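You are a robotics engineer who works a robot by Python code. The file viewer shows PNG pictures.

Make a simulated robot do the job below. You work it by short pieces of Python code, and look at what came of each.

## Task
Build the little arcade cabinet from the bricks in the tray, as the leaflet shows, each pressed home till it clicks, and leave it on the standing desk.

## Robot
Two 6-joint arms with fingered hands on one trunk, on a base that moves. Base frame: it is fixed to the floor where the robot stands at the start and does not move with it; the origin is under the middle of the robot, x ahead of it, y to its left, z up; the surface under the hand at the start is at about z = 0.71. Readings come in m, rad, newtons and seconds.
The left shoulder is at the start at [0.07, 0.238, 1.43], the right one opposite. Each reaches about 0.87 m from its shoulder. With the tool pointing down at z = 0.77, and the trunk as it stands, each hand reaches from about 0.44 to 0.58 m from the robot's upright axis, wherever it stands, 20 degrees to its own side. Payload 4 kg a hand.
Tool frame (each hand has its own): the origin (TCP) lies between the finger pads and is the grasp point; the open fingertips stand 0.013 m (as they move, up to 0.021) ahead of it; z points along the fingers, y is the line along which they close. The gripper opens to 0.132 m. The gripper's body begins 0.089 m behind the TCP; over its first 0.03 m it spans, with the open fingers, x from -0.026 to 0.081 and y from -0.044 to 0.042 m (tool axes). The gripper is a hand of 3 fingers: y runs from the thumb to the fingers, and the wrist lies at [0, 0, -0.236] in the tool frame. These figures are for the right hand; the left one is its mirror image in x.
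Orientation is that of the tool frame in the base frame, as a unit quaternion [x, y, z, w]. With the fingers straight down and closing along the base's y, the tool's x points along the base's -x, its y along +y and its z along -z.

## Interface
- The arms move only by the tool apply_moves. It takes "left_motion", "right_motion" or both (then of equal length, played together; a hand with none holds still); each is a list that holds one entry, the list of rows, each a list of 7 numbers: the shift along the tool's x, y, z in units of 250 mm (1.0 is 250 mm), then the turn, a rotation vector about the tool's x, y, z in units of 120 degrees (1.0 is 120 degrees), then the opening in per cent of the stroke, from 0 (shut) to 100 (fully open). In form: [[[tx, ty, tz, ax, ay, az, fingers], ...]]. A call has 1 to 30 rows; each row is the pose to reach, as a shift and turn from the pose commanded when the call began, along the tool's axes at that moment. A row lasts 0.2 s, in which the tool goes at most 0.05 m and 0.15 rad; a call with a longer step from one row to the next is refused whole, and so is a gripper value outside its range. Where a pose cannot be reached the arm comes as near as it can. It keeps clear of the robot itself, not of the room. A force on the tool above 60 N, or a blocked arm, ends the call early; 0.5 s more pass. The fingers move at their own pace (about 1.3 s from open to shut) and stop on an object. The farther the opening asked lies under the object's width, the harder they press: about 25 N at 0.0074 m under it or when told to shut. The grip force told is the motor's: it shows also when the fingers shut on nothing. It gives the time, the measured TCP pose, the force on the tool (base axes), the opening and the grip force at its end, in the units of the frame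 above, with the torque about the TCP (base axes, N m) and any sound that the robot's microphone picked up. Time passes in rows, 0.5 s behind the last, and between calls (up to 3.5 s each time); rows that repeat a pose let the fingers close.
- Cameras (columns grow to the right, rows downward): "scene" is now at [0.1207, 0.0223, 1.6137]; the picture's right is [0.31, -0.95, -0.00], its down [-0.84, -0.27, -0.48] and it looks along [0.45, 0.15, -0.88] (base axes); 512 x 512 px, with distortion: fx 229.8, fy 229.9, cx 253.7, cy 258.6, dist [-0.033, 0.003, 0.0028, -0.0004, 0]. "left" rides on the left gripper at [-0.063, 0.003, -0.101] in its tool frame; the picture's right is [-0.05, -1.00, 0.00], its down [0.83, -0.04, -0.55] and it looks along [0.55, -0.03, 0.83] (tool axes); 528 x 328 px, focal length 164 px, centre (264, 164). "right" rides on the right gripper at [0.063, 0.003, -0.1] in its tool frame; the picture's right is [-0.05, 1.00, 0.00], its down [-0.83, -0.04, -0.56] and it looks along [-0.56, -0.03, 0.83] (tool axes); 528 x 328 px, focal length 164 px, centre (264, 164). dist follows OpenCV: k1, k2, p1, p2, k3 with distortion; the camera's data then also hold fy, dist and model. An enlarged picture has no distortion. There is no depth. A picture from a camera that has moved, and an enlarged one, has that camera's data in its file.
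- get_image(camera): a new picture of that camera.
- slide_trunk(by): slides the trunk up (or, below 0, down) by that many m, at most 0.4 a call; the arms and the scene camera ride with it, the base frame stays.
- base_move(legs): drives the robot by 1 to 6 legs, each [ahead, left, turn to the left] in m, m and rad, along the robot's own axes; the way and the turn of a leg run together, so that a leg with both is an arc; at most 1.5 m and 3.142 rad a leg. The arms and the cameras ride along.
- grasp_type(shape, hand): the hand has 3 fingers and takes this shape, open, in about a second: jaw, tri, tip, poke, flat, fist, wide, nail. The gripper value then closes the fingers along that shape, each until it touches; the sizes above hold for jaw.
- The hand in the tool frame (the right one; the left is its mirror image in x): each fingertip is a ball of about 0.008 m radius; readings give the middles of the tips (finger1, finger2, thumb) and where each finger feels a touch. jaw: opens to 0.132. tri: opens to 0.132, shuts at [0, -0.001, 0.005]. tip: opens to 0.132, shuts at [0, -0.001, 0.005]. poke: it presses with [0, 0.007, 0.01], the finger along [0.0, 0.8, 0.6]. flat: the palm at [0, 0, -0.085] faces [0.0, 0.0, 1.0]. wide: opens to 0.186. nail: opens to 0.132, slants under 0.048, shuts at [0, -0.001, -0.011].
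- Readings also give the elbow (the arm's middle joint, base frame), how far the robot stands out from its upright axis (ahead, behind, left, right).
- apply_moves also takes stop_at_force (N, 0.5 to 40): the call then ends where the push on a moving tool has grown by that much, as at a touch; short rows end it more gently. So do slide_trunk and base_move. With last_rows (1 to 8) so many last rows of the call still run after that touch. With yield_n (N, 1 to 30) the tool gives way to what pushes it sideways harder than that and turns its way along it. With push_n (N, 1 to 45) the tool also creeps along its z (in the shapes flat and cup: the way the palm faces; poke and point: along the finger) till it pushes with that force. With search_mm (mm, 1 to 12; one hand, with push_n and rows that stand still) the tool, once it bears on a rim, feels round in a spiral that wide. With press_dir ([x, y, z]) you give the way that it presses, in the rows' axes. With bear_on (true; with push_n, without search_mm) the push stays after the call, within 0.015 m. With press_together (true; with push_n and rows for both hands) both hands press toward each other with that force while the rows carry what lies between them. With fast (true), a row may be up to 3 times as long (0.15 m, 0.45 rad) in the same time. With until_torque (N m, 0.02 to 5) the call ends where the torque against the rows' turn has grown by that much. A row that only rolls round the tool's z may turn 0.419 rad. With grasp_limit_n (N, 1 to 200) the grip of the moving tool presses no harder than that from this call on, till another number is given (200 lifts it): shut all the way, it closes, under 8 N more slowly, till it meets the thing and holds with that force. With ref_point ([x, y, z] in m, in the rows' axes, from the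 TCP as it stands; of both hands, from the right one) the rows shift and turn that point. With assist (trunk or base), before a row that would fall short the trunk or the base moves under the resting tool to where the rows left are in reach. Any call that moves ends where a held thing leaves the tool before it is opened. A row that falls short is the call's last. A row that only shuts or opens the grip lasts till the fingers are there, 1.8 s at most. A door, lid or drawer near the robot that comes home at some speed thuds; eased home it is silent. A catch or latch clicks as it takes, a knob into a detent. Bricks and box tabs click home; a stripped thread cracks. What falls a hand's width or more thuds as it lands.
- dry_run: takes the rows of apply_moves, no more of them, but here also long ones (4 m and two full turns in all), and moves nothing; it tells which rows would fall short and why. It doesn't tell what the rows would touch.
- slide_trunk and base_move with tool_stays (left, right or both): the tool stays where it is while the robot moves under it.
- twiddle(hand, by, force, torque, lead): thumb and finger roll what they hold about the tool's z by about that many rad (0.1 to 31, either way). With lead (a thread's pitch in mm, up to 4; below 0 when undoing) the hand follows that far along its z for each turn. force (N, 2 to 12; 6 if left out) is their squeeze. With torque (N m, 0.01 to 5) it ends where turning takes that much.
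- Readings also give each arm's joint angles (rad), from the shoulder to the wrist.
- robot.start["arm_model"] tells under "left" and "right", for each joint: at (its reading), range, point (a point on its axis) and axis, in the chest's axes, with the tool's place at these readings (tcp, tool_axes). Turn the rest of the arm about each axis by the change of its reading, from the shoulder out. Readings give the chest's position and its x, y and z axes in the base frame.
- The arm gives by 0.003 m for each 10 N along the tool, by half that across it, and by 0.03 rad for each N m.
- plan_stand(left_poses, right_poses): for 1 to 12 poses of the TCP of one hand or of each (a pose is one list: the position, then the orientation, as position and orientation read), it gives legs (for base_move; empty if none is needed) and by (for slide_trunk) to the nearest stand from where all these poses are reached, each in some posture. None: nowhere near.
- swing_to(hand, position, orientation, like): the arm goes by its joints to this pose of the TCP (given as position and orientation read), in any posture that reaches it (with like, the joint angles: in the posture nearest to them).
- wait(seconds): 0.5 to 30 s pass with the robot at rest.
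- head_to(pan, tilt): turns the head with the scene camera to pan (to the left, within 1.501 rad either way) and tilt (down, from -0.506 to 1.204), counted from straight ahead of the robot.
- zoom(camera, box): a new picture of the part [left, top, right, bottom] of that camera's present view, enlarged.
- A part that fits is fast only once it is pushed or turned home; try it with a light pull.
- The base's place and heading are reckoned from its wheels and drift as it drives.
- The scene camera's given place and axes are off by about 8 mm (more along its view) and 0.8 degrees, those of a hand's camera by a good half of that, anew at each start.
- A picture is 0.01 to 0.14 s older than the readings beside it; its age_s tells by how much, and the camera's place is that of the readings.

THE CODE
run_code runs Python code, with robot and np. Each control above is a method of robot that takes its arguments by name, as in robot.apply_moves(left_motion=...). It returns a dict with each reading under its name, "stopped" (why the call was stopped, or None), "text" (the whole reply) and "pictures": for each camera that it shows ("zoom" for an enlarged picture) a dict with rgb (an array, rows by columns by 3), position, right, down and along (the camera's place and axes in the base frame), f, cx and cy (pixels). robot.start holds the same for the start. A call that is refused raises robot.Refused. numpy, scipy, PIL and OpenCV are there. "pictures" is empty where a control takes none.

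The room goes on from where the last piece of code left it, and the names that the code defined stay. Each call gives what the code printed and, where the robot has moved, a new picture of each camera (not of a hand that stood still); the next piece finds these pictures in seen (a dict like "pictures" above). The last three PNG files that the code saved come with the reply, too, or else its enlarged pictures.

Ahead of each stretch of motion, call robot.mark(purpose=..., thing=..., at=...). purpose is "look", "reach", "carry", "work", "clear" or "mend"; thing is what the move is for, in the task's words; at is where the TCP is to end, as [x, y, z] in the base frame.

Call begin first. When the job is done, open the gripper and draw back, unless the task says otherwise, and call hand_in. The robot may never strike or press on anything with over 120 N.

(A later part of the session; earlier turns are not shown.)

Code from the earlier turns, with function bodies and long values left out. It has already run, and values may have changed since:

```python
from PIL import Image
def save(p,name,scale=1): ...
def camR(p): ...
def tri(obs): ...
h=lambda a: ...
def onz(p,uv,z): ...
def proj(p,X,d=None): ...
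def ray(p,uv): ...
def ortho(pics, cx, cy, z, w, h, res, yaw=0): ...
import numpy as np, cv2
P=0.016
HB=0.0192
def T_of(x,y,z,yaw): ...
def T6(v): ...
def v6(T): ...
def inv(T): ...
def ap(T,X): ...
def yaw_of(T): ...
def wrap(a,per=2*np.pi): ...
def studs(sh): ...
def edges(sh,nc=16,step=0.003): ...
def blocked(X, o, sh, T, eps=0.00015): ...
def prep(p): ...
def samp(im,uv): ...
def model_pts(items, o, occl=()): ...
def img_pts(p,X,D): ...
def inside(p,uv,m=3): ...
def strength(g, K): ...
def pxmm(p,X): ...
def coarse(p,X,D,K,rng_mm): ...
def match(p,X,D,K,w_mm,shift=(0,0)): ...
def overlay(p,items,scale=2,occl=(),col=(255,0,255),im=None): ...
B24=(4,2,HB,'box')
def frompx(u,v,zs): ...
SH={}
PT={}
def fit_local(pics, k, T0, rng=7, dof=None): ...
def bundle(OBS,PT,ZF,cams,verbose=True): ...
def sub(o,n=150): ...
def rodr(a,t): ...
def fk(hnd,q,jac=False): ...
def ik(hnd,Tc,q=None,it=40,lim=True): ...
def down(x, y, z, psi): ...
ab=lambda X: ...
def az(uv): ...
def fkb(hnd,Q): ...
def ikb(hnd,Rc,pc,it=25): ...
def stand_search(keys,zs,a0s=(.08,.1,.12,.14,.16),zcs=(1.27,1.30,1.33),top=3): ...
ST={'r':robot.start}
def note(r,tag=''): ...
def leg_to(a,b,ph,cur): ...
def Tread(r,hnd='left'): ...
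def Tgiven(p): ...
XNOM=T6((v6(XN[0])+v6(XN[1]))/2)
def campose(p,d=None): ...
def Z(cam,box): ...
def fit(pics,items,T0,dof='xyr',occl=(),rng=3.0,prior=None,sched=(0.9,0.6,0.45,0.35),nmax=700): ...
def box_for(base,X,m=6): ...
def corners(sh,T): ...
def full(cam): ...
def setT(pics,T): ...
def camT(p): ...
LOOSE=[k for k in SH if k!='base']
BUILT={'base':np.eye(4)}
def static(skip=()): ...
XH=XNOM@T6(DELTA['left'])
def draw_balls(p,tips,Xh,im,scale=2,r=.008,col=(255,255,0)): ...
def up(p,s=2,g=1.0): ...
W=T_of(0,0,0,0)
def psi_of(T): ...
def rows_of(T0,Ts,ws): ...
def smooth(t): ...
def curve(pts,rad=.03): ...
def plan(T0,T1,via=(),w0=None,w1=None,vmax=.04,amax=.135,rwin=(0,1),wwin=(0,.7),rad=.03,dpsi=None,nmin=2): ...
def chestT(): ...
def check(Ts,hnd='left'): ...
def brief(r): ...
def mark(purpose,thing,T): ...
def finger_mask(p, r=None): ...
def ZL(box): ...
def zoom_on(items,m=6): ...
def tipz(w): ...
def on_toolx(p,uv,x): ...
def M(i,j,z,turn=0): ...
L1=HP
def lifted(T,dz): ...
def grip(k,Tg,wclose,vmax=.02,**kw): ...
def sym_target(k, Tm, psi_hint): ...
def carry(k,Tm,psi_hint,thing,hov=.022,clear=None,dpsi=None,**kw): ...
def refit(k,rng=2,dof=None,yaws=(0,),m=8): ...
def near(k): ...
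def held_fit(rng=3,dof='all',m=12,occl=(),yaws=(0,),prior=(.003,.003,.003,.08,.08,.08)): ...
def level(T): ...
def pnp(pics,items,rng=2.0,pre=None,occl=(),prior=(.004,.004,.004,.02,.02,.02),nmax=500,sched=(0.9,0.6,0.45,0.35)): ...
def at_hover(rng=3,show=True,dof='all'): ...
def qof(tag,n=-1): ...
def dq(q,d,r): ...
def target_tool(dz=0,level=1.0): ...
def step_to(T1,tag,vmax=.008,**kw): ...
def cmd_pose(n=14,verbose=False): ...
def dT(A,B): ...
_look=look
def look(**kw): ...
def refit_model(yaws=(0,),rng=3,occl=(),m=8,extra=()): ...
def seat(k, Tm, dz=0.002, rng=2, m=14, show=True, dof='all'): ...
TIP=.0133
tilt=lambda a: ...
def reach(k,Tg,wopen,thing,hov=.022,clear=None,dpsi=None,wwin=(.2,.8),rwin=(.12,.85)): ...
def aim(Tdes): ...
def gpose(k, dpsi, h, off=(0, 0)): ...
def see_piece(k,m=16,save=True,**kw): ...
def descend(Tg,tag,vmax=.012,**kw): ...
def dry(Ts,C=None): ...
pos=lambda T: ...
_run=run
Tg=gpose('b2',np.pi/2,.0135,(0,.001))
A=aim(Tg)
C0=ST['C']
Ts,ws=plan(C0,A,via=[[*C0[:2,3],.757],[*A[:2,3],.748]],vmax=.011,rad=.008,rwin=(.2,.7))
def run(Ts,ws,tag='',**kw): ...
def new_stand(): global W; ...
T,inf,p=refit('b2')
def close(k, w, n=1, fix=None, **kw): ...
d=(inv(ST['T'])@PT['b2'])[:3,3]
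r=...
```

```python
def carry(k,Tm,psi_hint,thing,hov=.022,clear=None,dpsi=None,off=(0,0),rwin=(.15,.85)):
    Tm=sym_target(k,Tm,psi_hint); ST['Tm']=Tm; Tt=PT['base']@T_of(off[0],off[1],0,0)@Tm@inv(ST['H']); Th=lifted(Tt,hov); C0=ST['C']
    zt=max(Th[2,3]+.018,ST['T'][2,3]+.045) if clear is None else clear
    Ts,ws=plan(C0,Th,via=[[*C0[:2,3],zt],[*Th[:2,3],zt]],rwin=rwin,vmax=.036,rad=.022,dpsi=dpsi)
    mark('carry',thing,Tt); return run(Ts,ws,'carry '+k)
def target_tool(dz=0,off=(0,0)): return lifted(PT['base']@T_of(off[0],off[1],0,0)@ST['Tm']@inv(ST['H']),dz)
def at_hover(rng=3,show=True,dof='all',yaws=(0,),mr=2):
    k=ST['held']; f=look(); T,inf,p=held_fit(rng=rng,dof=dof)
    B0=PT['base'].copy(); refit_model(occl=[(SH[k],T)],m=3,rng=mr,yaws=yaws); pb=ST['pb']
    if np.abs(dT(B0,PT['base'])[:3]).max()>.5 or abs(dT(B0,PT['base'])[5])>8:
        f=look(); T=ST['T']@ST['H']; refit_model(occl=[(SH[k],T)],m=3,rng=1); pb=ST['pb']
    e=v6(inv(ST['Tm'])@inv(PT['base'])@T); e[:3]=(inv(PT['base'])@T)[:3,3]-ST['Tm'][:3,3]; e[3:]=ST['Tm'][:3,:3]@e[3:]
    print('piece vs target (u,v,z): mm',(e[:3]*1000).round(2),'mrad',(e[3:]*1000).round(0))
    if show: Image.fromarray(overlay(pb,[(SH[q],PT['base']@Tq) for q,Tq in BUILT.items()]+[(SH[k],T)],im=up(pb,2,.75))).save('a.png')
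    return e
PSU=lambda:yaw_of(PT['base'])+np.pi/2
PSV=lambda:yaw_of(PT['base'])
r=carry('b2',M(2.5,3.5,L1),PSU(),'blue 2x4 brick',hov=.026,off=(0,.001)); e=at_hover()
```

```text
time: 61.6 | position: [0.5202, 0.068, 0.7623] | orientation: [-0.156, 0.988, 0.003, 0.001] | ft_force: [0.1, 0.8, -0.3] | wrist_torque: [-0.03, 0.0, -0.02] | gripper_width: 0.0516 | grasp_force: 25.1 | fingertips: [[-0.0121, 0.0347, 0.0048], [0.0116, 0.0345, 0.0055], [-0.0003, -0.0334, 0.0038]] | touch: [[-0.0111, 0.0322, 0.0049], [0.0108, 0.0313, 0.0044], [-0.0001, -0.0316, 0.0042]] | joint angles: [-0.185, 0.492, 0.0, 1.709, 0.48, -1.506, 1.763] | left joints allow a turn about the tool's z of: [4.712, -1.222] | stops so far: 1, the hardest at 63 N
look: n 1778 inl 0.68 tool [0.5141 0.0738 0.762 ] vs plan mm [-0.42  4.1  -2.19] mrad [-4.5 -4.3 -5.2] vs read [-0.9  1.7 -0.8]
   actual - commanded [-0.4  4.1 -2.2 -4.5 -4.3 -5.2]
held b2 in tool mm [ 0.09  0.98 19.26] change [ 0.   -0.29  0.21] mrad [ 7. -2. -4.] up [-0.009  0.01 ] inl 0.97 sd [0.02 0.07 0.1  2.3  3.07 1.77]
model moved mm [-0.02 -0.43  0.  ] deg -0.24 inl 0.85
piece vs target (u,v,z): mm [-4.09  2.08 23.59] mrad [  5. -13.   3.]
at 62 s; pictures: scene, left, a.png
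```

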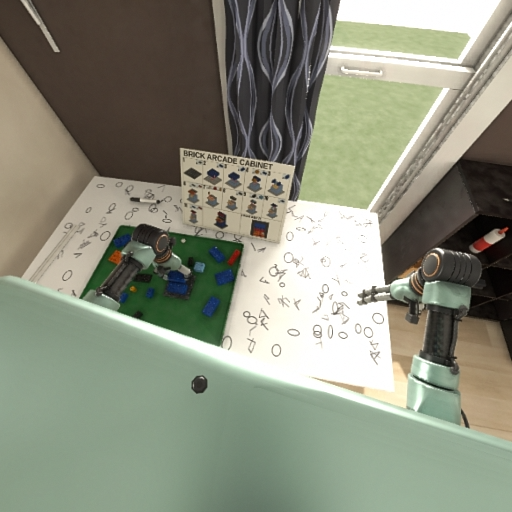

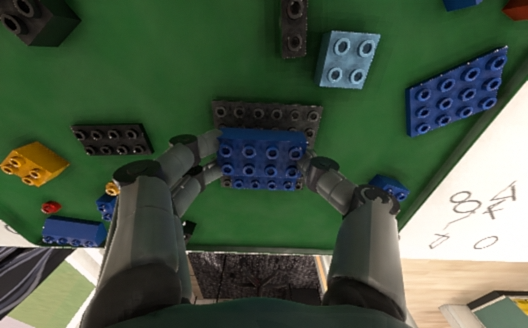

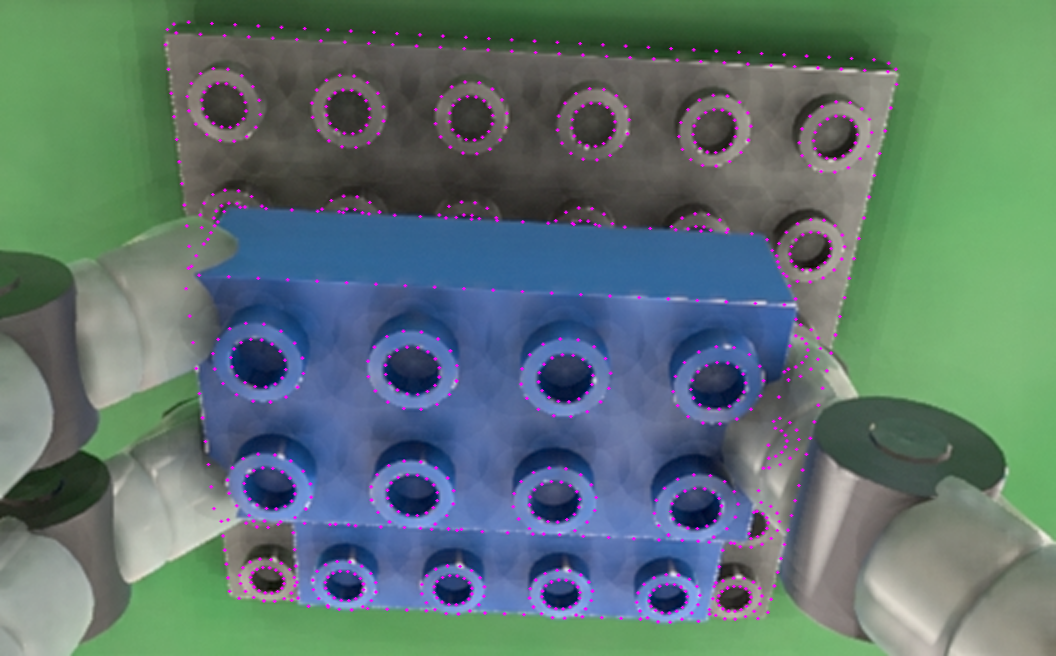

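```python
def near_(dz,off=(0,0),keep=1.0,vmax=.009,bias=(0,.8,0)):
    ST['D'][:3]=np.array(bias)+(ST['D'][:3]-bias)*keep
    A=aim(target_tool(dz,off)); C0=ST['C']; h_=C0[2,3]-A[2,3]
    Ts,ws=plan(C0,A,via=[lifted(A,h_*.6)[:3,3]],vmax=vmax,rad=.006,rwin=(0,.6)); return run(Ts,ws,'near '+ST['held'],stop_at_force=6) if False else run(Ts,ws,'near '+ST['held'])
r=near_(.0065,(0,.001),keep=.7); e=at_hover()
```

```text
time: 62.6 | position: [0.5188, 0.0637, 0.7451] | orientation: [-0.156, 0.988, 0.009, -0.004] | ft_force: [-1.0, -0.7, 0.0] | wrist_torque: [-0.03, -0.01, -0.01] | gripper_width: 0.0514 | grasp_force: 24.6 | fingertips: [[-0.0121, 0.0347, 0.0048], [0.0116, 0.0345, 0.0055], [0.0005, -0.0338, 0.0032]] | touch: [[-0.012, 0.0323, 0.0048], [0.0116, 0.0316, 0.0045], [-0.0003, -0.0313, 0.0043]] | joint angles: [-0.169, 0.436, 0.0, 1.662, 0.41, -1.489, 1.738] | left joints allow a turn about the tool's z of: [4.712, -1.222] | stops so far: 1, the hardest at 63 N
look: n 1192 inl 0.60 tool [0.5147 0.0679 0.745 ] vs plan mm [-0.17  1.64 -1.38] mrad [-0.5 -2.4 -2.2] vs read [-0.2  1.2 -1. ]
   actual - commanded [-0.2  1.6 -1.4 -0.5 -2.4 -2.2]
held b2 in tool mm [ 0.11  0.96 19.45] change [ 0.03 -0.02  0.19] mrad [5. 4. 1.] up [0.004 0.003] inl 0.99 sd [0.02 0.06 0.1  2.23 3.01 1.72]
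model moved mm [2.11 0.38 0.  ] deg 0.86 inl 0.17
piece vs target (u,v,z): mm [1.37 0.62 6.47] mrad [-5. -1.  2.]
at 63 s; pictures: scene, left, a.png
```

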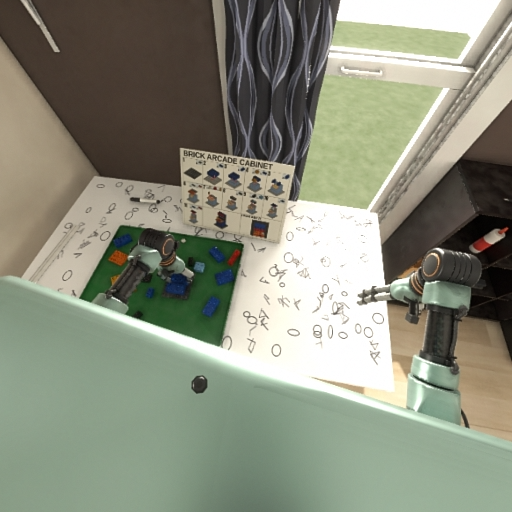

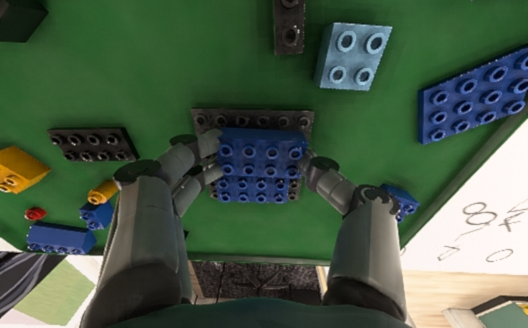

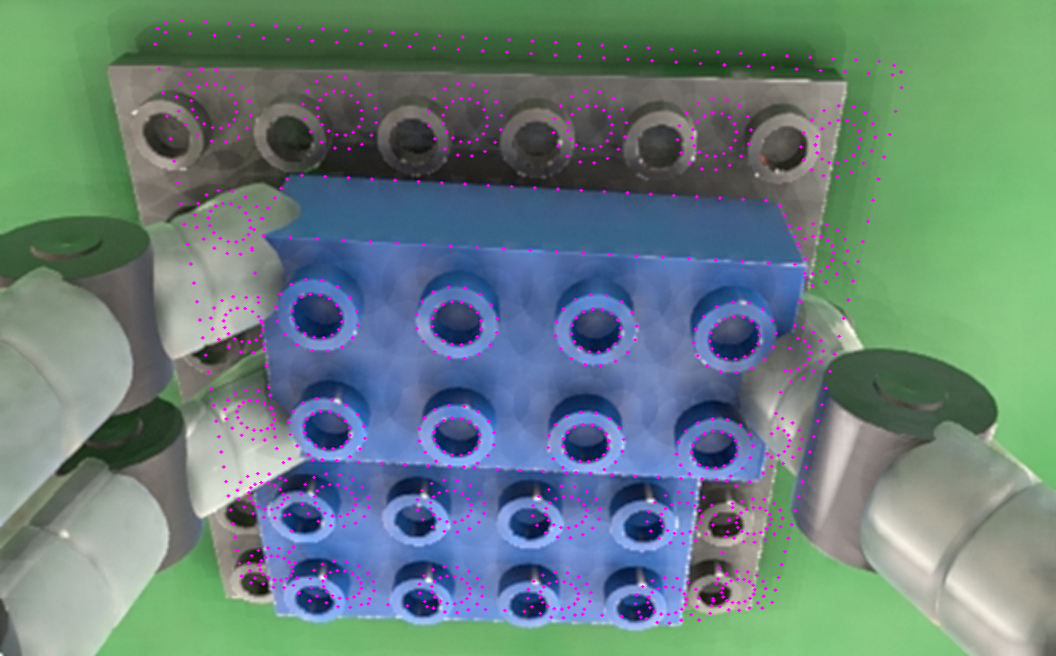

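```python
refit_model(yaws=(0,2,-2),rng=8,occl=[(B24,ST['T']@ST['H'])]); e=at_hover(show=False)
print('tips in model frame',ap(inv(PT['base'])@ST['T'],np.array(ST['r']['left_fingertips']))*1000)
mark('mend','blue 2x4 brick',target_tool(.013))
A=aim(target_tool(.0135,(0,.0006))); C0=ST['C']
Ts,ws=plan(C0,A,via=[[*C0[:2,3],A[2,3]+.001]],vmax=.005,rad=.004,rwin=(.3,1)); r=run(Ts,ws,'realign b2'); e=at_hover(mr=4)
print('tips in model frame',ap(inv(PT['base'])@ST['T'],np.array(ST['r']['left_fingertips']))*1000)
```

```text
model moved mm [-4.22  4.07  0.  ] deg 2.06 inl 0.83
look: n 1551 inl 0.84 tool [0.5147 0.0679 0.745 ] vs plan mm [ 0.03 -0.02  0.01] mrad [-0.4  1.   0. ] vs read [-0.2  1.1 -1. ]
   actual - commanded [-0.1  1.6 -1.4 -1.  -1.4 -2.2]
held b2 in tool mm [ 0.11  0.94 19.44] change [-0.   -0.02 -0.01] mrad [ 1.  0. -1.] up [0.005 0.004] inl 0.97 sd [0.02 0.06 0.09 2.21 2.9  1.68]
model moved mm [-0.01  0.01  0.  ] deg -0.01 inl 0.86
piece vs target (u,v,z): mm [7.29 3.13 6.49] mrad [ -6.  -2. -32.]
tips in model frame [[-25.6316  32.7337  28.1939]
 [-26.4185   9.0446  27.5431]
 [ 42.3123  17.3338  28.4162]]
time: 63.9 | position: [0.5144, 0.0686, 0.7528] | orientation: [-0.172, 0.985, 0.01, -0.001] | ft_force: [-0.3, 0.3, 0.0] | wrist_torque: [-0.01, -0.01, -0.02] | gripper_width: 0.0514 | grasp_force: 24.6 | fingertips: [[-0.0121, 0.0347, 0.0048], [0.0116, 0.0345, 0.0055], [0.0005, -0.0338, 0.0032]] | touch: [[-0.0126, 0.0321, 0.0054], [0.0122, 0.0318, 0.0054], [-0.0001, -0.0305, 0.0048]] | joint angles: [-0.192, 0.475, 0.0, 1.693, 0.445, -1.489, 1.791] | left joints allow a turn about the tool's z of: [4.712, -1.222] | stops so far: 1, the hardest at 63 N
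look: n 1780 inl 0.82 tool [0.5094 0.0742 0.7529] vs plan mm [-0.49  2.05 -0.55] mrad [-1.9 -1.  -0.2] vs read [-0.4  1.8 -0.7]
   actual - commanded [-0.5  2.  -0.5 -1.9 -1.  -0.2]
held b2 in tool mm [ 0.12  0.92 19.47] change [ 0.01 -0.02  0.04] mrad [ 0. -1.  0.] up [-0.001  0.001] inl 0.98 sd [0.02 0.06 0.09 2.21 2.91 1.69]
model moved mm [-0.03  0.01  0.  ] deg -0.00 inl 0.88
piece vs target (u,v,z): mm [-0.47  0.42 14.28] mrad [ 0. -1.  2.]
tips in model frame [[-33.8435  28.7996  36.1263]
 [-33.8127   5.1014  35.3415]
 [ 34.5918  15.7544  36.1964]]
at 64 s; pictures: scene, left, a.png
```

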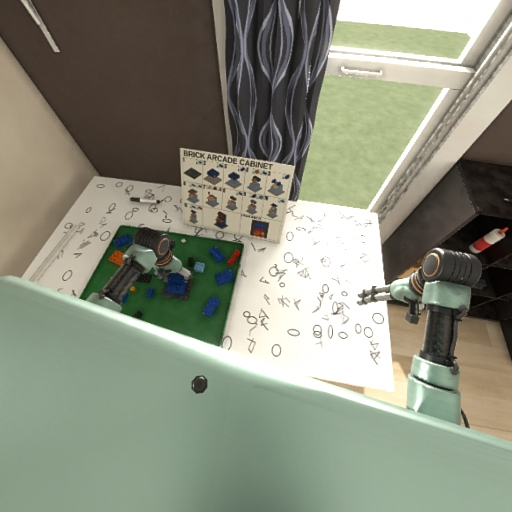

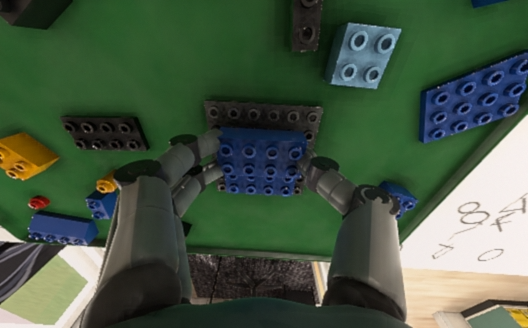

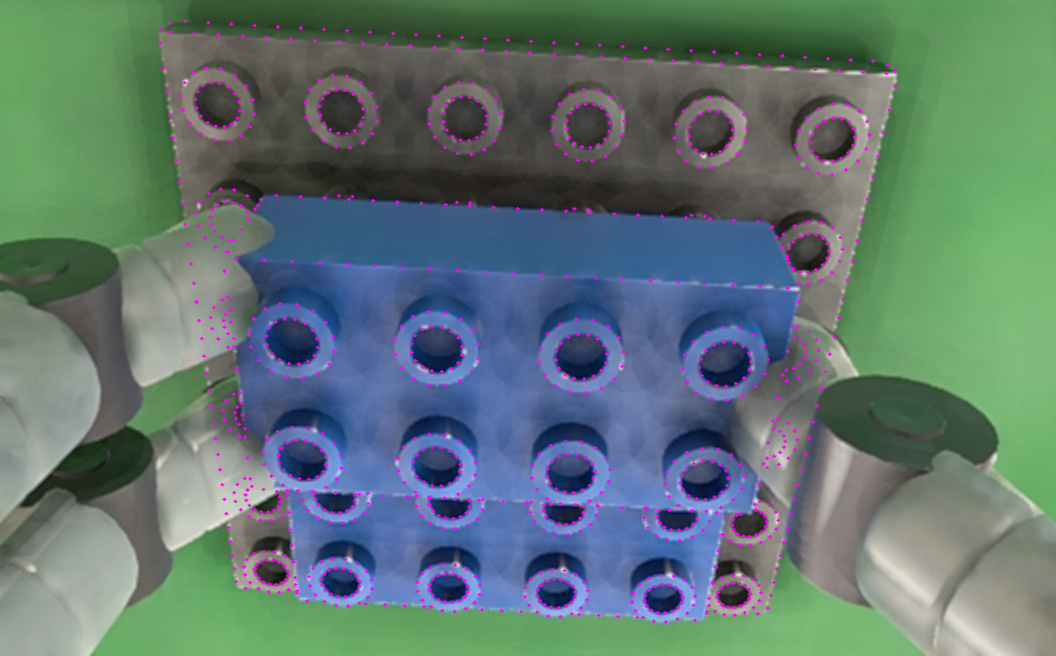

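```python
C1=ST['C'].copy(); C1[:3,3]+=PT['base'][:3,:3]@np.array([.0002,0,-.0015]); C2=lifted(C1,.014)
mark('carry','blue 2x4 brick',C1)
r=run([C1,C1,C1,lifted(C1,.007),C2],[ST['w'],ST['w'],.078,.078,.078],'let go b2'); ST['held']=None
oc=[(B24,lifted(PT['base']@ST['Tm'],.003))]
f=look(occl=oc); refit_model(occl=oc,rng=3); T,e=seat('b2',ST['Tm'],.003,rng=4)
```

```text
time: 66.2 | position: [0.5154, 0.071, 0.7648] | orientation: [-0.172, 0.985, 0.01, -0.001] | ft_force: [-0.4, 0.2, 0.4] | wrist_torque: [-0.01, 0.0, -0.01] | gripper_width: 0.0766 | grasp_force: 0.1 | fingertips: [[-0.0118, 0.0474, 0.006], [0.0122, 0.0466, 0.0043], [0.0005, -0.048, 0.0042]] | joint angles: [-0.199, 0.497, 0.0, 1.73, 0.466, -1.515, 1.81] | left joints allow a turn about the tool's z of: [4.712, -1.047] | stops so far: 1, the hardest at 63 N
look: n 1976 inl 0.79 tool [0.509  0.0743 0.7642] vs plan mm [-0.94  2.35 -1.7 ] mrad [-1.6 -0.7 -0.7] vs read [-1.1  0.5 -0.9]
   actual - commanded [-0.9  2.3 -1.7 -1.6 -0.7 -0.7]
model moved mm [0.03 0.11 0.  ] deg 0.03 inl 0.84
b2 seat: mm [-0.01 -0.1   3.  ] mrad [-31. -12.  -1.] inl 0.98 sd [0.01 0.04 0.07 2.21 2.59 1.29]
at 66 s; pictures: scene, left, a.png
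```

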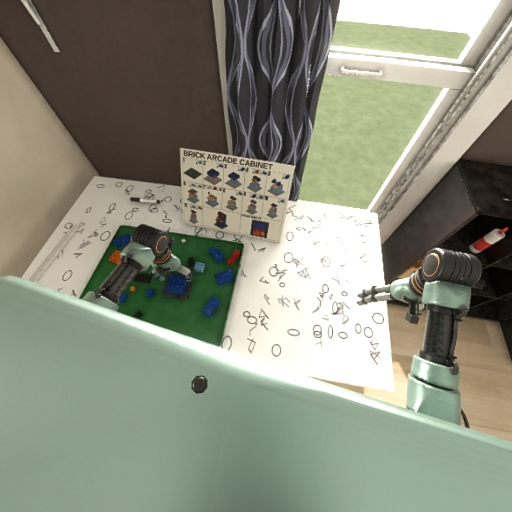

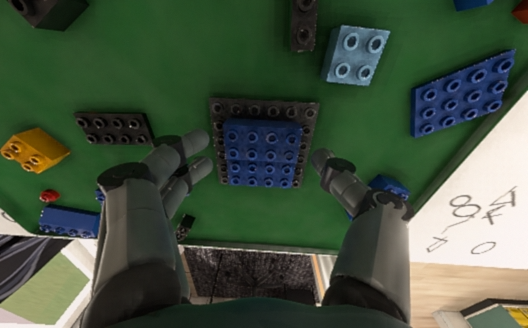

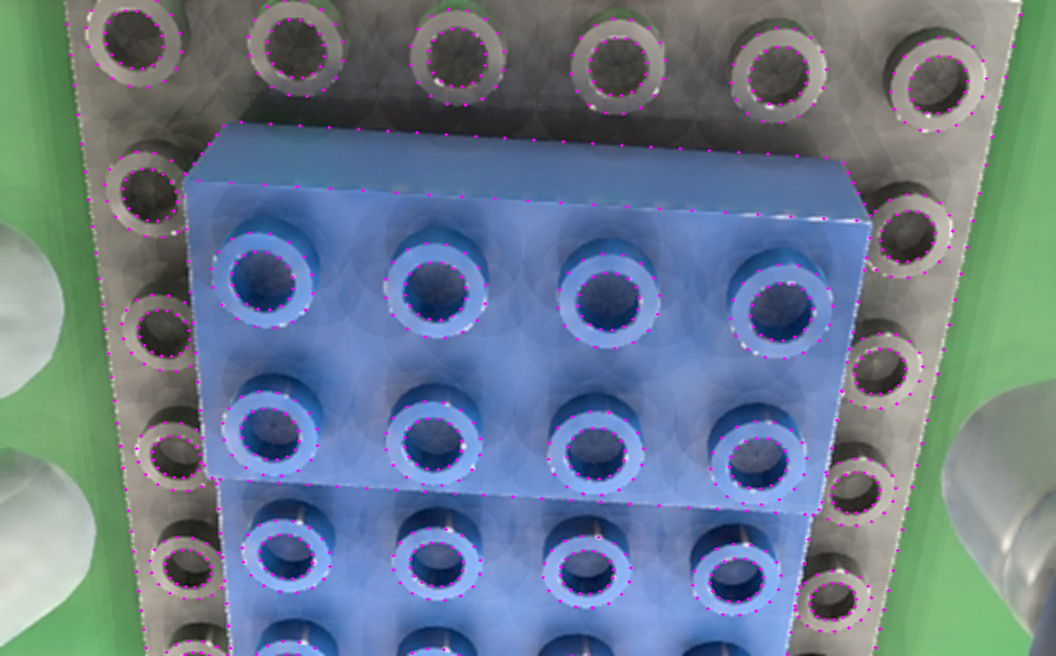

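```python
Tt=PT['base']@ST['Tm']; Tp=down(*Tt[:2,3],Tt[2,3]+.003+HB+.004+TIP+.004,PSU())
mark('work','blue 2x4 brick',lifted(Tp,-.009))
r=note(robot.grasp_type(shape='tip',hand='left'),'tip'); brief(r); ST['w']=.132
A=aim(Tp); r=run([A],[.015],'narrow'); f=look(occl=oc)
pa=Z('left',[150,90,380,232]); Image.fromarray(draw_balls(pa,np.array(ST['r']['left_fingertips']),XH,up(pa,2,.7))).save('a.png')
print('tips in brick frame',ap(inv(Tt)@ST['T'],np.array(ST['r']['left_fingertips']))*1000)
ps=Z('scene',[130,235,215,320]); save(ps,'b.png',1.5)
```

```text
time: 67.1 | position: [0.5156, 0.0712, 0.7648] | orientation: [-0.172, 0.985, 0.01, -0.001] | ft_force: [0.6, -0.6, 0.3] | wrist_torque: [0.02, 0.03, -0.01] | gripper_width: 0.1307 | grasp_force: 0.0 | fingertips: [[-0.0117, 0.073, 0.0067], [0.0117, 0.0731, 0.006], [-0.0008, -0.0739, 0.0048]] | joint angles: [-0.199, 0.497, 0.0, 1.73, 0.466, -1.515, 1.81] | stops so far: 1, the hardest at 63 N
time: 67.7 | position: [0.5155, 0.0707, 0.7646] | orientation: [-0.177, 0.984, 0.001, -0.004] | ft_force: [0.2, 0.1, -0.3] | wrist_torque: [0.0, 0.0, -0.02] | gripper_width: 0.1094 | grasp_force: 0.0 | fingertips: [[-0.012, 0.059, 0.005], [0.012, 0.0589, 0.0048], [0.0002, -0.0614, 0.0034]] | joint angles: [-0.192, 0.508, 0.0, 1.714, 0.497, -1.51, 1.812] | left joints allow a turn about the tool's z of: [4.712, -1.047] | stops so far: 1, the hardest at 63 N
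look: n 1705 inl 0.73 tool [0.5101 0.0752 0.7635] vs plan mm [ 0.47  2.6  -0.8 ] mrad [0.4 3.  0.5] vs read [-0.6  1.  -1.4]
   actual - commanded [ 0.5  2.6 -0.8  0.4  3.   0.5]
tips in brick frame [[-58.7783  13.3268  39.5599]
 [-58.648  -10.6724  39.8243]
 [ 61.6412   1.2793  40.8109]]
at 69 s; pictures: scene, left, a.png, b.png
```

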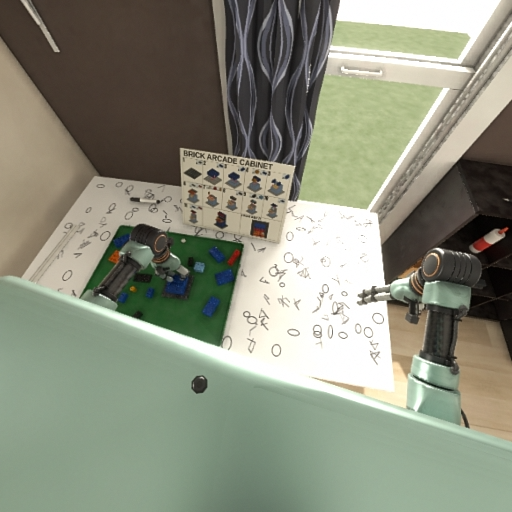

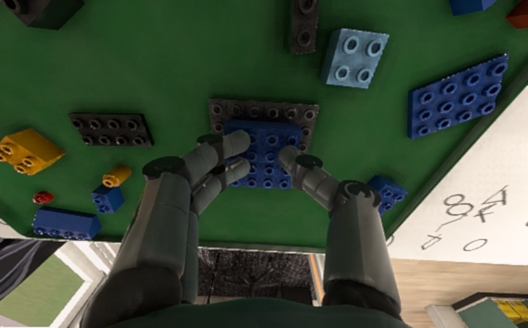

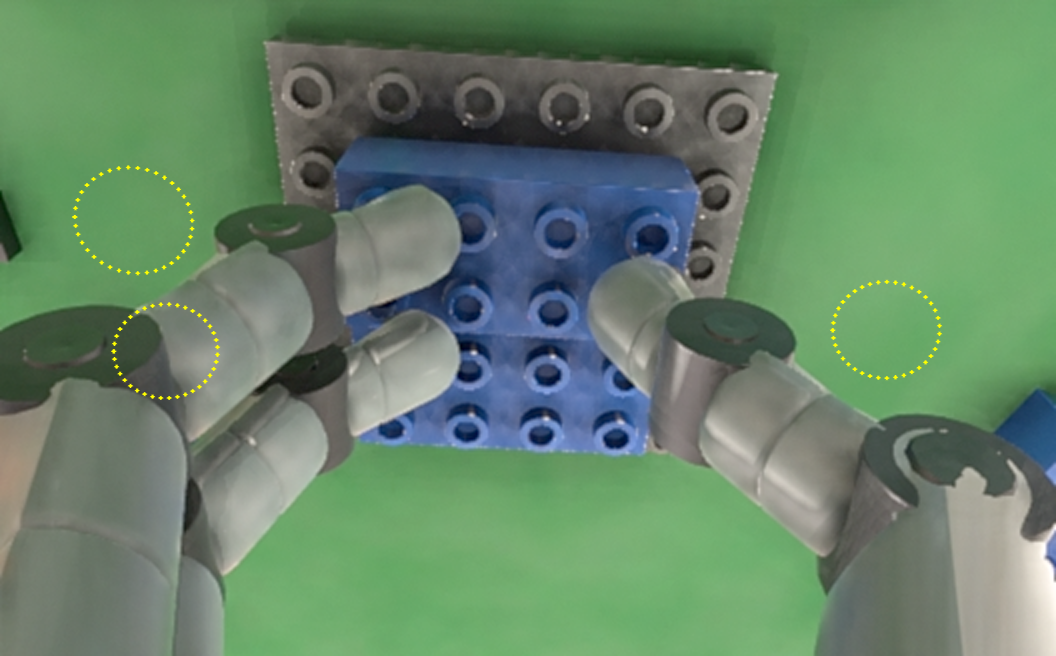

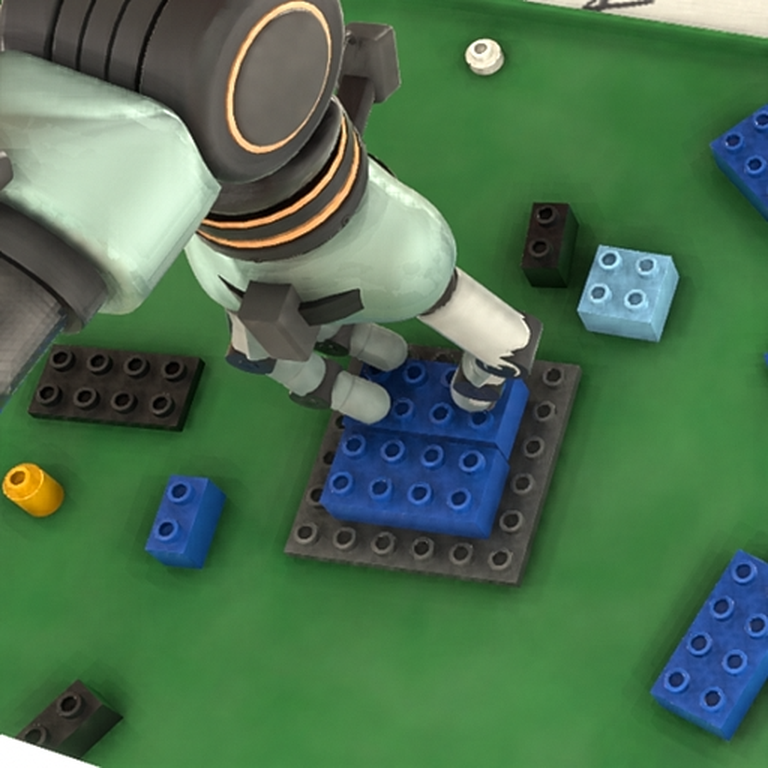

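```python
def press_pose(k,Tm,psi,off,dz=.003,gap=.002):
    Tt=PT['base']@Tm; return down(*Tt[:2,3],Tt[2,3]+dz+SH[k][2]+.004+TIP+gap,psi)@T_of(off[0],off[1],0,0)
Tp=press_pose('b2',ST['Tm'],PSU(),(0,-.008),gap=.001)
Ts,ws=plan(ST['C'],aim(Tp),vmax=.006,w1=0.,wwin=(0,.01)); r=run(Ts,ws,'over b2'); f=look(occl=oc)
tb=ap(inv(Tt)@ST['T'],np.array(ST['r']['left_fingertips']))*1000; print('tips in brick frame',tb)
def press(k,F,n=5,fix=None):
    C=ST['C'] if fix is None else aim(fix)
    r=run([C]*n,[ST['w']]*n,'press '+k,push_n=F); return r
def after_press(k,Tm,**kw):
    oc=[(SH[k],lifted(PT['base']@Tm,.001))]; f=look(occl=oc,log=False); ex=[] if k in BUILT else [(SH[k],lifted(Tm,.0005))]
    if refit_model(yaws=(0,-3,3,-6,6),rng=6,extra=ex,m=12)>.4 and ST['inf']['inl']<.6: f=look(occl=[(SH[k],PT['base']@Tm)],log=False)
    refit_model(occl=[(SH[k],PT['base']@Tm)] if ex else [],rng=2); T,e=seat(k,Tm,.0005,**kw)
    print('tips in piece frame',(ap(inv(T)@ST['T'],np.array(ST['r']['left_fingertips']))*1000).round(1).tolist()); return T,e
if abs(tb[:2,1].mean())<1.2:
    r=press('b2',28); T,e=after_press('b2',ST['Tm'])
```

```text
time: 70.0 | position: [0.5161, 0.0614, 0.7623] | orientation: [-0.176, 0.984, -0.002, -0.001] | ft_force: [-1.3, 1.0, 3.6] | wrist_torque: [0.06, -0.02, -0.01] | gripper_width: 0.0 | grasp_force: 5.2 | fingertips: [[-0.0125, 0.0062, 0.0052], [0.0114, 0.0058, 0.0047], [0.0004, -0.0096, 0.0043]] | joint angles: [-0.197, 0.482, 0.0, 1.723, 0.475, -1.508, 1.812] | left joints allow a turn about the tool's z of: [4.712, -1.047] | stops so far: 1, the hardest at 63 N
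look: n 1724 inl 0.81 tool [0.5112 0.0655 0.7615] vs plan mm [0.21 0.64 1.06] mrad [-0.9 -0.8  1.3] vs read [-0.3  0.3 -1.3]
   actual - commanded [ 0.2  0.6  1.1 -0.9 -0.8  1.3]
tips in brick frame [[  3.5547  11.5868  37.1785]
 [  3.9707 -12.3144  37.6057]
 [ 19.3617  -1.3047  38.0796]]
time: 71.5 | position: [0.5173, 0.0631, 0.7483] | orientation: [-0.174, 0.985, 0.001, -0.001] | ft_force: [-1.8, 4.2, 16.9] | mean force: [-2.05, 2.46, 14.39] | wrist_torque: [-0.05, 0.12, -0.05] | gripper_width: 0.0 | grasp_force: 16.6 | fingertips: [[-0.0123, -0.0061, 0.0008], [0.0119, -0.0041, 0.0017], [0.0001, 0.0043, -0.0018]] | joint angles: [-0.182, 0.459, 0.0, 1.672, 0.452, -1.48, 1.782] | left joints allow a turn about the tool's z of: [4.712, -1.222] | stops so far: 1, the hardest at 63 N
look: n 1339 inl 0.64 tool [0.5116 0.0668 0.7474] vs plan mm [-0.94  0.56 -0.87] mrad [-3.4 -3.8  0.6] vs read [-1.6  0.9 -0.7]
   actual - commanded [-0.2  2.7  4.5  0.4  1.3 -4.6]
model moved mm [-0.41  6.47  0.  ] deg -1.99 inl 0.40
model moved mm [-0.   -0.03  0.  ] deg 0.03 inl 0.50
b2 seat: mm [-0.92 -0.38  0.15] mrad [ 8. 34.  0.] inl 0.33 sd [ 0.19  0.32  0.74  5.86 14.7   5.58]
tips in piece frame [[20.0, 11.6, 28.0], [18.8, -12.6, 27.2], [9.9, -1.1, 30.3]]
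at 72 s; pictures: scene, left, a.png
```

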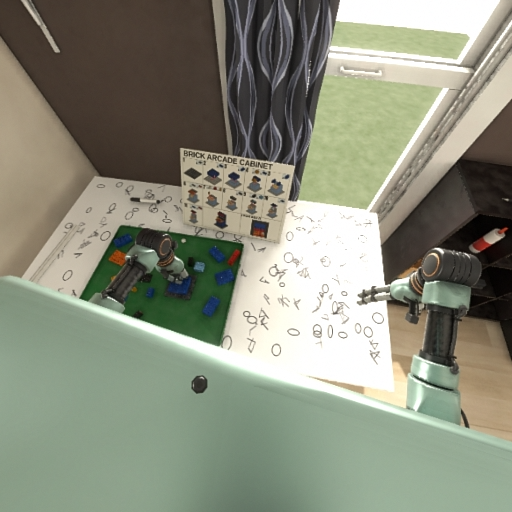

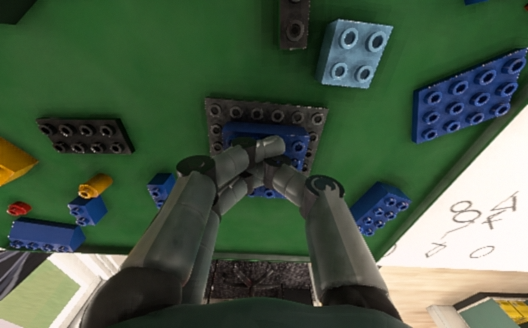

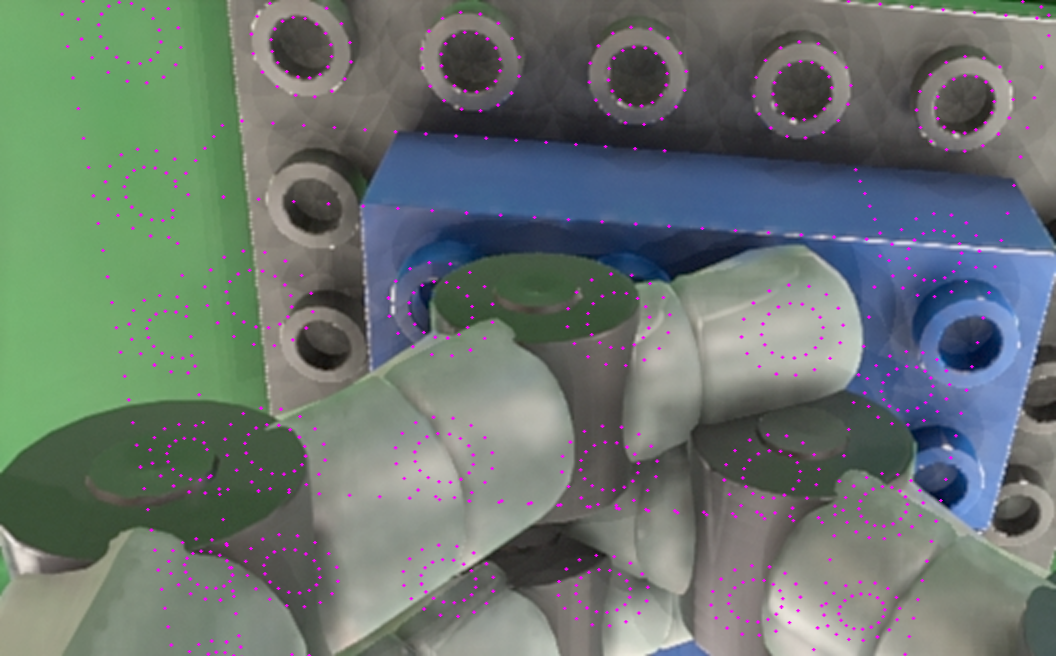

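```python
PT['base']=PT['base']@T_of(.016,0,0,0); refit_model(rng=2,extra=[(B24,lifted(ST['Tm'],.001))])
Tt=PT['base']@ST['Tm']; Tp=press_pose('b2',ST['Tm'],PSU(),(0,0),gap=.005); ST['D']=np.array([0,1.5,0,0,0,0.]); A=aim(Tp); C0=ST['C']
mark('mend','blue 2x4 brick',Tp)
Ts=[lifted(C0,.006),lifted(C0,.014),lifted(C0,A[2,3]-C0[2,3]),A,A]; r=run(Ts,[0,0,.016,.016,.016],'off b2')
oc=[(B24,lifted(Tt,.002))]; T,e=after_press('b2',ST['Tm'])
```

```text
model moved mm [-0.03  0.06  0.  ] deg -0.04 inl 0.72
time: 73.1 | position: [0.5184, 0.0608, 0.762] | orientation: [-0.159, 0.987, 0.0, 0.0] | ft_force: [0.4, 0.0, -0.9] | wrist_torque: [-0.02, -0.01, 0.0] | gripper_width: 0.0156 | grasp_force: 0.1 | fingertips: [[-0.0125, 0.0142, 0.0054], [0.0118, 0.015, 0.005], [0.0001, -0.0176, 0.0045]] | joint angles: [-0.188, 0.475, 0.0, 1.721, 0.468, -1.517, 1.773] | left joints allow a turn about the tool's z of: [4.712, -1.222] | stops so far: 1, the hardest at 63 N
look: n 1441 inl 0.61 tool [0.5142 0.0655 0.762 ] vs plan mm [ 0.76  1.24 -1.59] mrad [-0.1 -1.8 -0.7] vs read [-0.4  1.1 -0.7]
   actual - commanded [ 0.8  1.2 -1.6 -0.1 -1.8 -0.7]
model moved mm [ 2.1  -5.17  0.  ] deg -3.92 inl 0.47
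model moved mm [-0.02 -0.02  0.  ] deg -0.03 inl 0.55
b2 seat: mm [ 0.17 -0.18  1.12] mrad [-45. -20.   1.] inl 0.66 sd [ 0.06  0.12  0.26  4.17 12.09  4.02]
tips in piece frame [[-20.7, 10.0, 37.3], [-19.8, -14.3, 36.5], [11.9, -0.5, 37.1]]
at 73 s; pictures: scene, left, a.png
```

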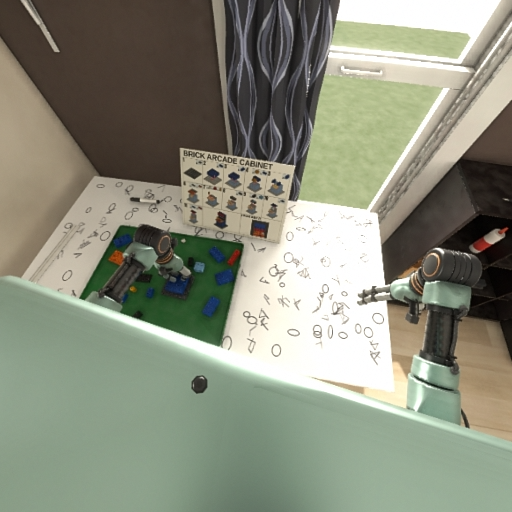

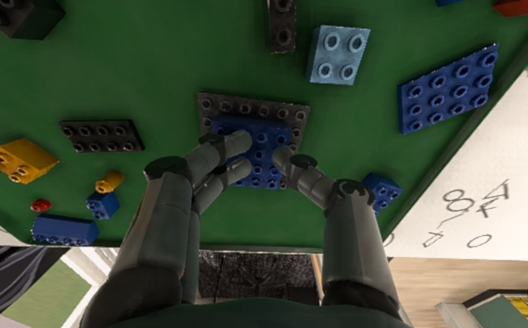

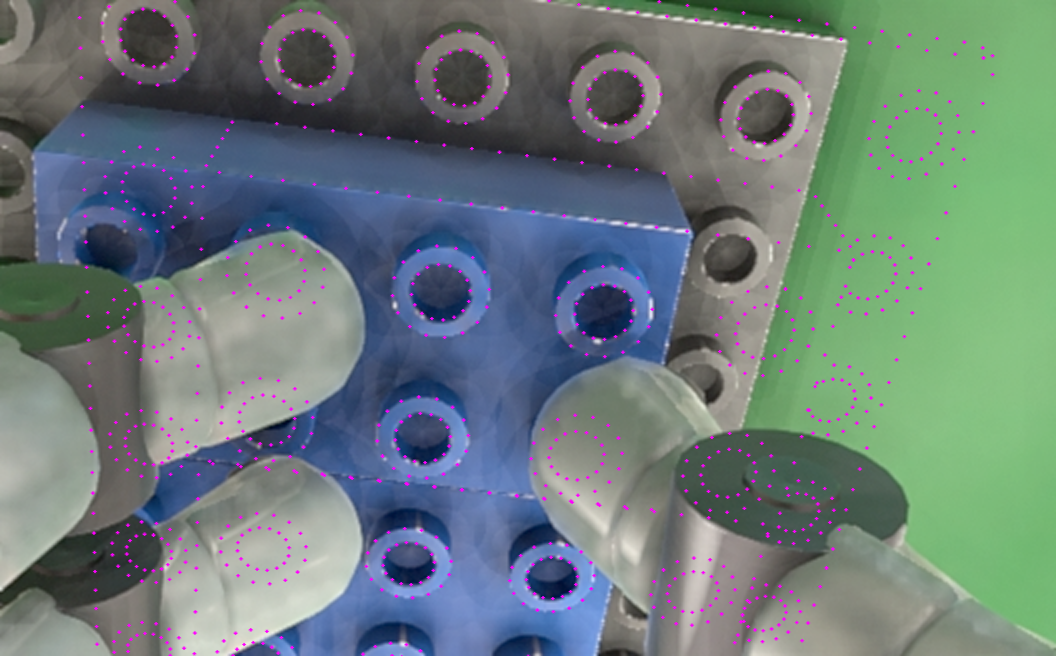

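```python
def refit_model(yaws=(0,),rng=3,occl=(),m=8,extra=(),quiet=False):
    items=[(SH[q],Tq) for q,Tq in BUILT.items()]+list(extra); pb=zoom_on([(sh,PT['base']@Tq) for sh,Tq in items],m=m); ST['pb']=pb; best=None
    for a in yaws:
        Tb,ib=fit([pb],items,PT['base']@T_of(0,0,0,np.radians(a)),'xyr',rng=rng,occl=occl)
        if best is None or ib['inl']>best[1]['inl']: best=(Tb,ib)
        if ib['inl']>.72: break
    if .25<best[1]['inl']<.72:
        T0=best[0]
        for du,dv in ((1,0),(-1,0),(0,1),(0,-1)):
            Tb,ib=fit([pb],items,T0@T_of(du*P,dv*P,0,0),'xyr',rng=0,occl=occl,sched=(.6,.4))
            if ib['inl']>best[1]['inl']+.03: best=(Tb,ib)
    Tb,ib=best
    if not quiet: print('model moved mm',((Tb-PT['base'])[:3,3]*1000).round(2),'deg %.2f'%np.degrees(wrap(yaw_of(Tb)-yaw_of(PT['base']))),'inl %.2f'%ib['inl'])
    if ib['inl']>.4: PT['base']=Tb
    return ib['inl']
T,e=after_press('b2',ST['Tm']); print(PT['base'][:2,3],np.degrees(yaw_of(PT['base'])))
```

```text
look: n 1650 inl 0.73 tool [0.5142 0.0655 0.762 ] vs plan mm [-0.  0. -0.] mrad [ 0.  -0.1 -0. ] vs read [-0.4  1.1 -0.7]
   actual - commanded [ 0.8  1.2 -1.6 -0.  -1.9 -0.7]
model moved mm [-3.96 15.52  0.  ] deg 0.04 inl 0.67
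model moved mm [-0.   -0.01  0.  ] deg -0.04 inl 0.82
b2 seat: mm [-0.12 -0.2   0.96] mrad [-45.  -6.  -1.] inl 0.92 sd [0.02 0.06 0.13 3.61 4.75 2.05]
tips in piece frame [[-4.9, 10.0, 37.1], [-4.0, -14.3, 36.3], [27.7, -0.4, 37.3]]
[0.4964 0.071 ] -75.66876923504535
at 73 s; pictures: a.png
```

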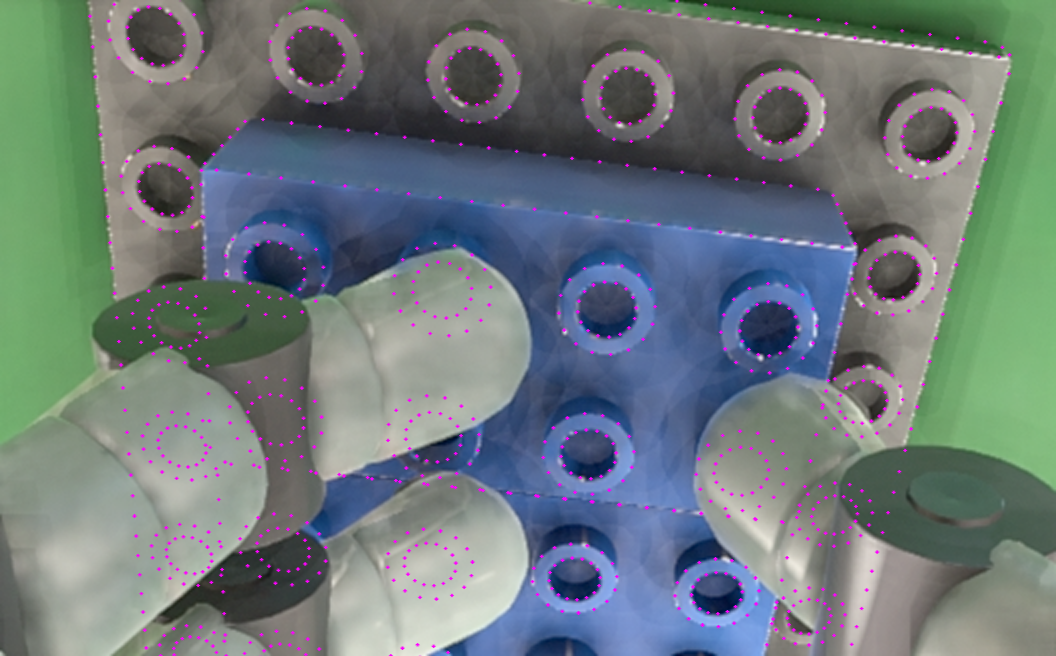

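```python
Tt=PT['base']@ST['Tm']; Tp=press_pose('b2',ST['Tm'],PSU(),(-.0005,.001),dz=.001,gap=.0015)
mark('work','blue 2x4 brick',lifted(Tp,-.005))
Ts,ws=plan(ST['C'],aim(Tp),vmax=.008,w1=.017,wwin=(0,.01)); ws=[.016]*len(Ts); r=run(Ts,ws,'over b2'); f=look(occl=[(B24,Tt)])
tb=ap(inv(Tt)@ST['T'],np.array(ST['r']['left_fingertips']))*1000; print('tips in brick frame',tb)
if abs(tb[:2,1].mean()-.5)<1.3:
    r=press('b2',27); T,e=after_press('b2',ST['Tm'])
```

```text
time: 74.1 | position: [0.5147, 0.0716, 0.7577] | orientation: [-0.127, 0.992, 0.001, -0.003] | ft_force: [0.6, 0.5, 1.1] | wrist_torque: [-0.01, 0.0, 0.0] | gripper_width: 0.0156 | grasp_force: 0.1 | fingertips: [[-0.0125, 0.0142, 0.0054], [0.0118, 0.015, 0.005], [0.0001, -0.0176, 0.0045]] | joint angles: [-0.187, 0.501, 0.0, 1.691, 0.49, -1.492, 1.695] | left joints allow a turn about the tool's z of: [4.712, -1.222] | stops so far: 1, the hardest at 63 N
look: n 1721 inl 0.82 tool [0.5105 0.0777 0.7576] vs plan mm [-0.86  2.81 -2.1 ] mrad [3.  0.4 0.2] vs read [-0.1  1.9 -0.3]
   actual - commanded [-0.9  2.8 -2.1  3.   0.4  0.2]
tips in brick frame [[-17.1549  11.7931  33.1265]
 [-17.9303 -12.507   33.5648]
 [ 14.66    -0.7754  33.9341]]
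time: 75.4 | position: [0.5172, 0.0719, 0.7542] | orientation: [-0.127, 0.992, 0.003, 0.001] | ft_force: [-0.7, -1.8, 21.2] | mean force: [-1.35, -0.97, 16.97] | wrist_torque: [0.01, 0.03, 0.01] | gripper_width: 0.018 | grasp_force: 0.0 | fingertips: [[-0.0125, 0.0143, 0.0038], [0.0116, 0.0136, 0.0037], [-0.0002, -0.0154, 0.0029]] | touch: [[-0.0096, 0.0199, 0.0088], [0.0106, 0.0156, 0.0104], [0.0008, -0.0177, 0.0119]] | joint angles: [-0.178, 0.485, 0.0, 1.667, 0.473, -1.478, 1.682] | left joints allow a turn about the tool's z of: [4.538, -1.222] | heard: click | stops so far: 1, the hardest at 63 N
look: n 1638 inl 0.85 tool [0.5123 0.0756 0.7533] vs plan mm [-0.12  0.56 -0.95] mrad [ 2.1 -2.1 -2.2] vs read [-0.1  0.4 -0.8]
   actual - commanded [ 1.7  0.2 10.9  8.3 -8.4  0.6]
model moved mm [0.04 0.   0.  ] deg 0.03 inl 0.79
model moved mm [-0.03 -0.    0.  ] deg -0.01 inl 0.87
b2 seat: mm [-0.06 -0.1  -0.09] mrad [-3.  3. -2.] inl 0.93 sd [0.03 0.07 0.14 4.99 4.33 2.61]
tips in piece frame [[-14.9, 13.0, 30.6], [-14.1, -11.1, 30.5], [14.8, 0.8, 31.3]]
at 75 s; pictures: scene, left, a.png
```

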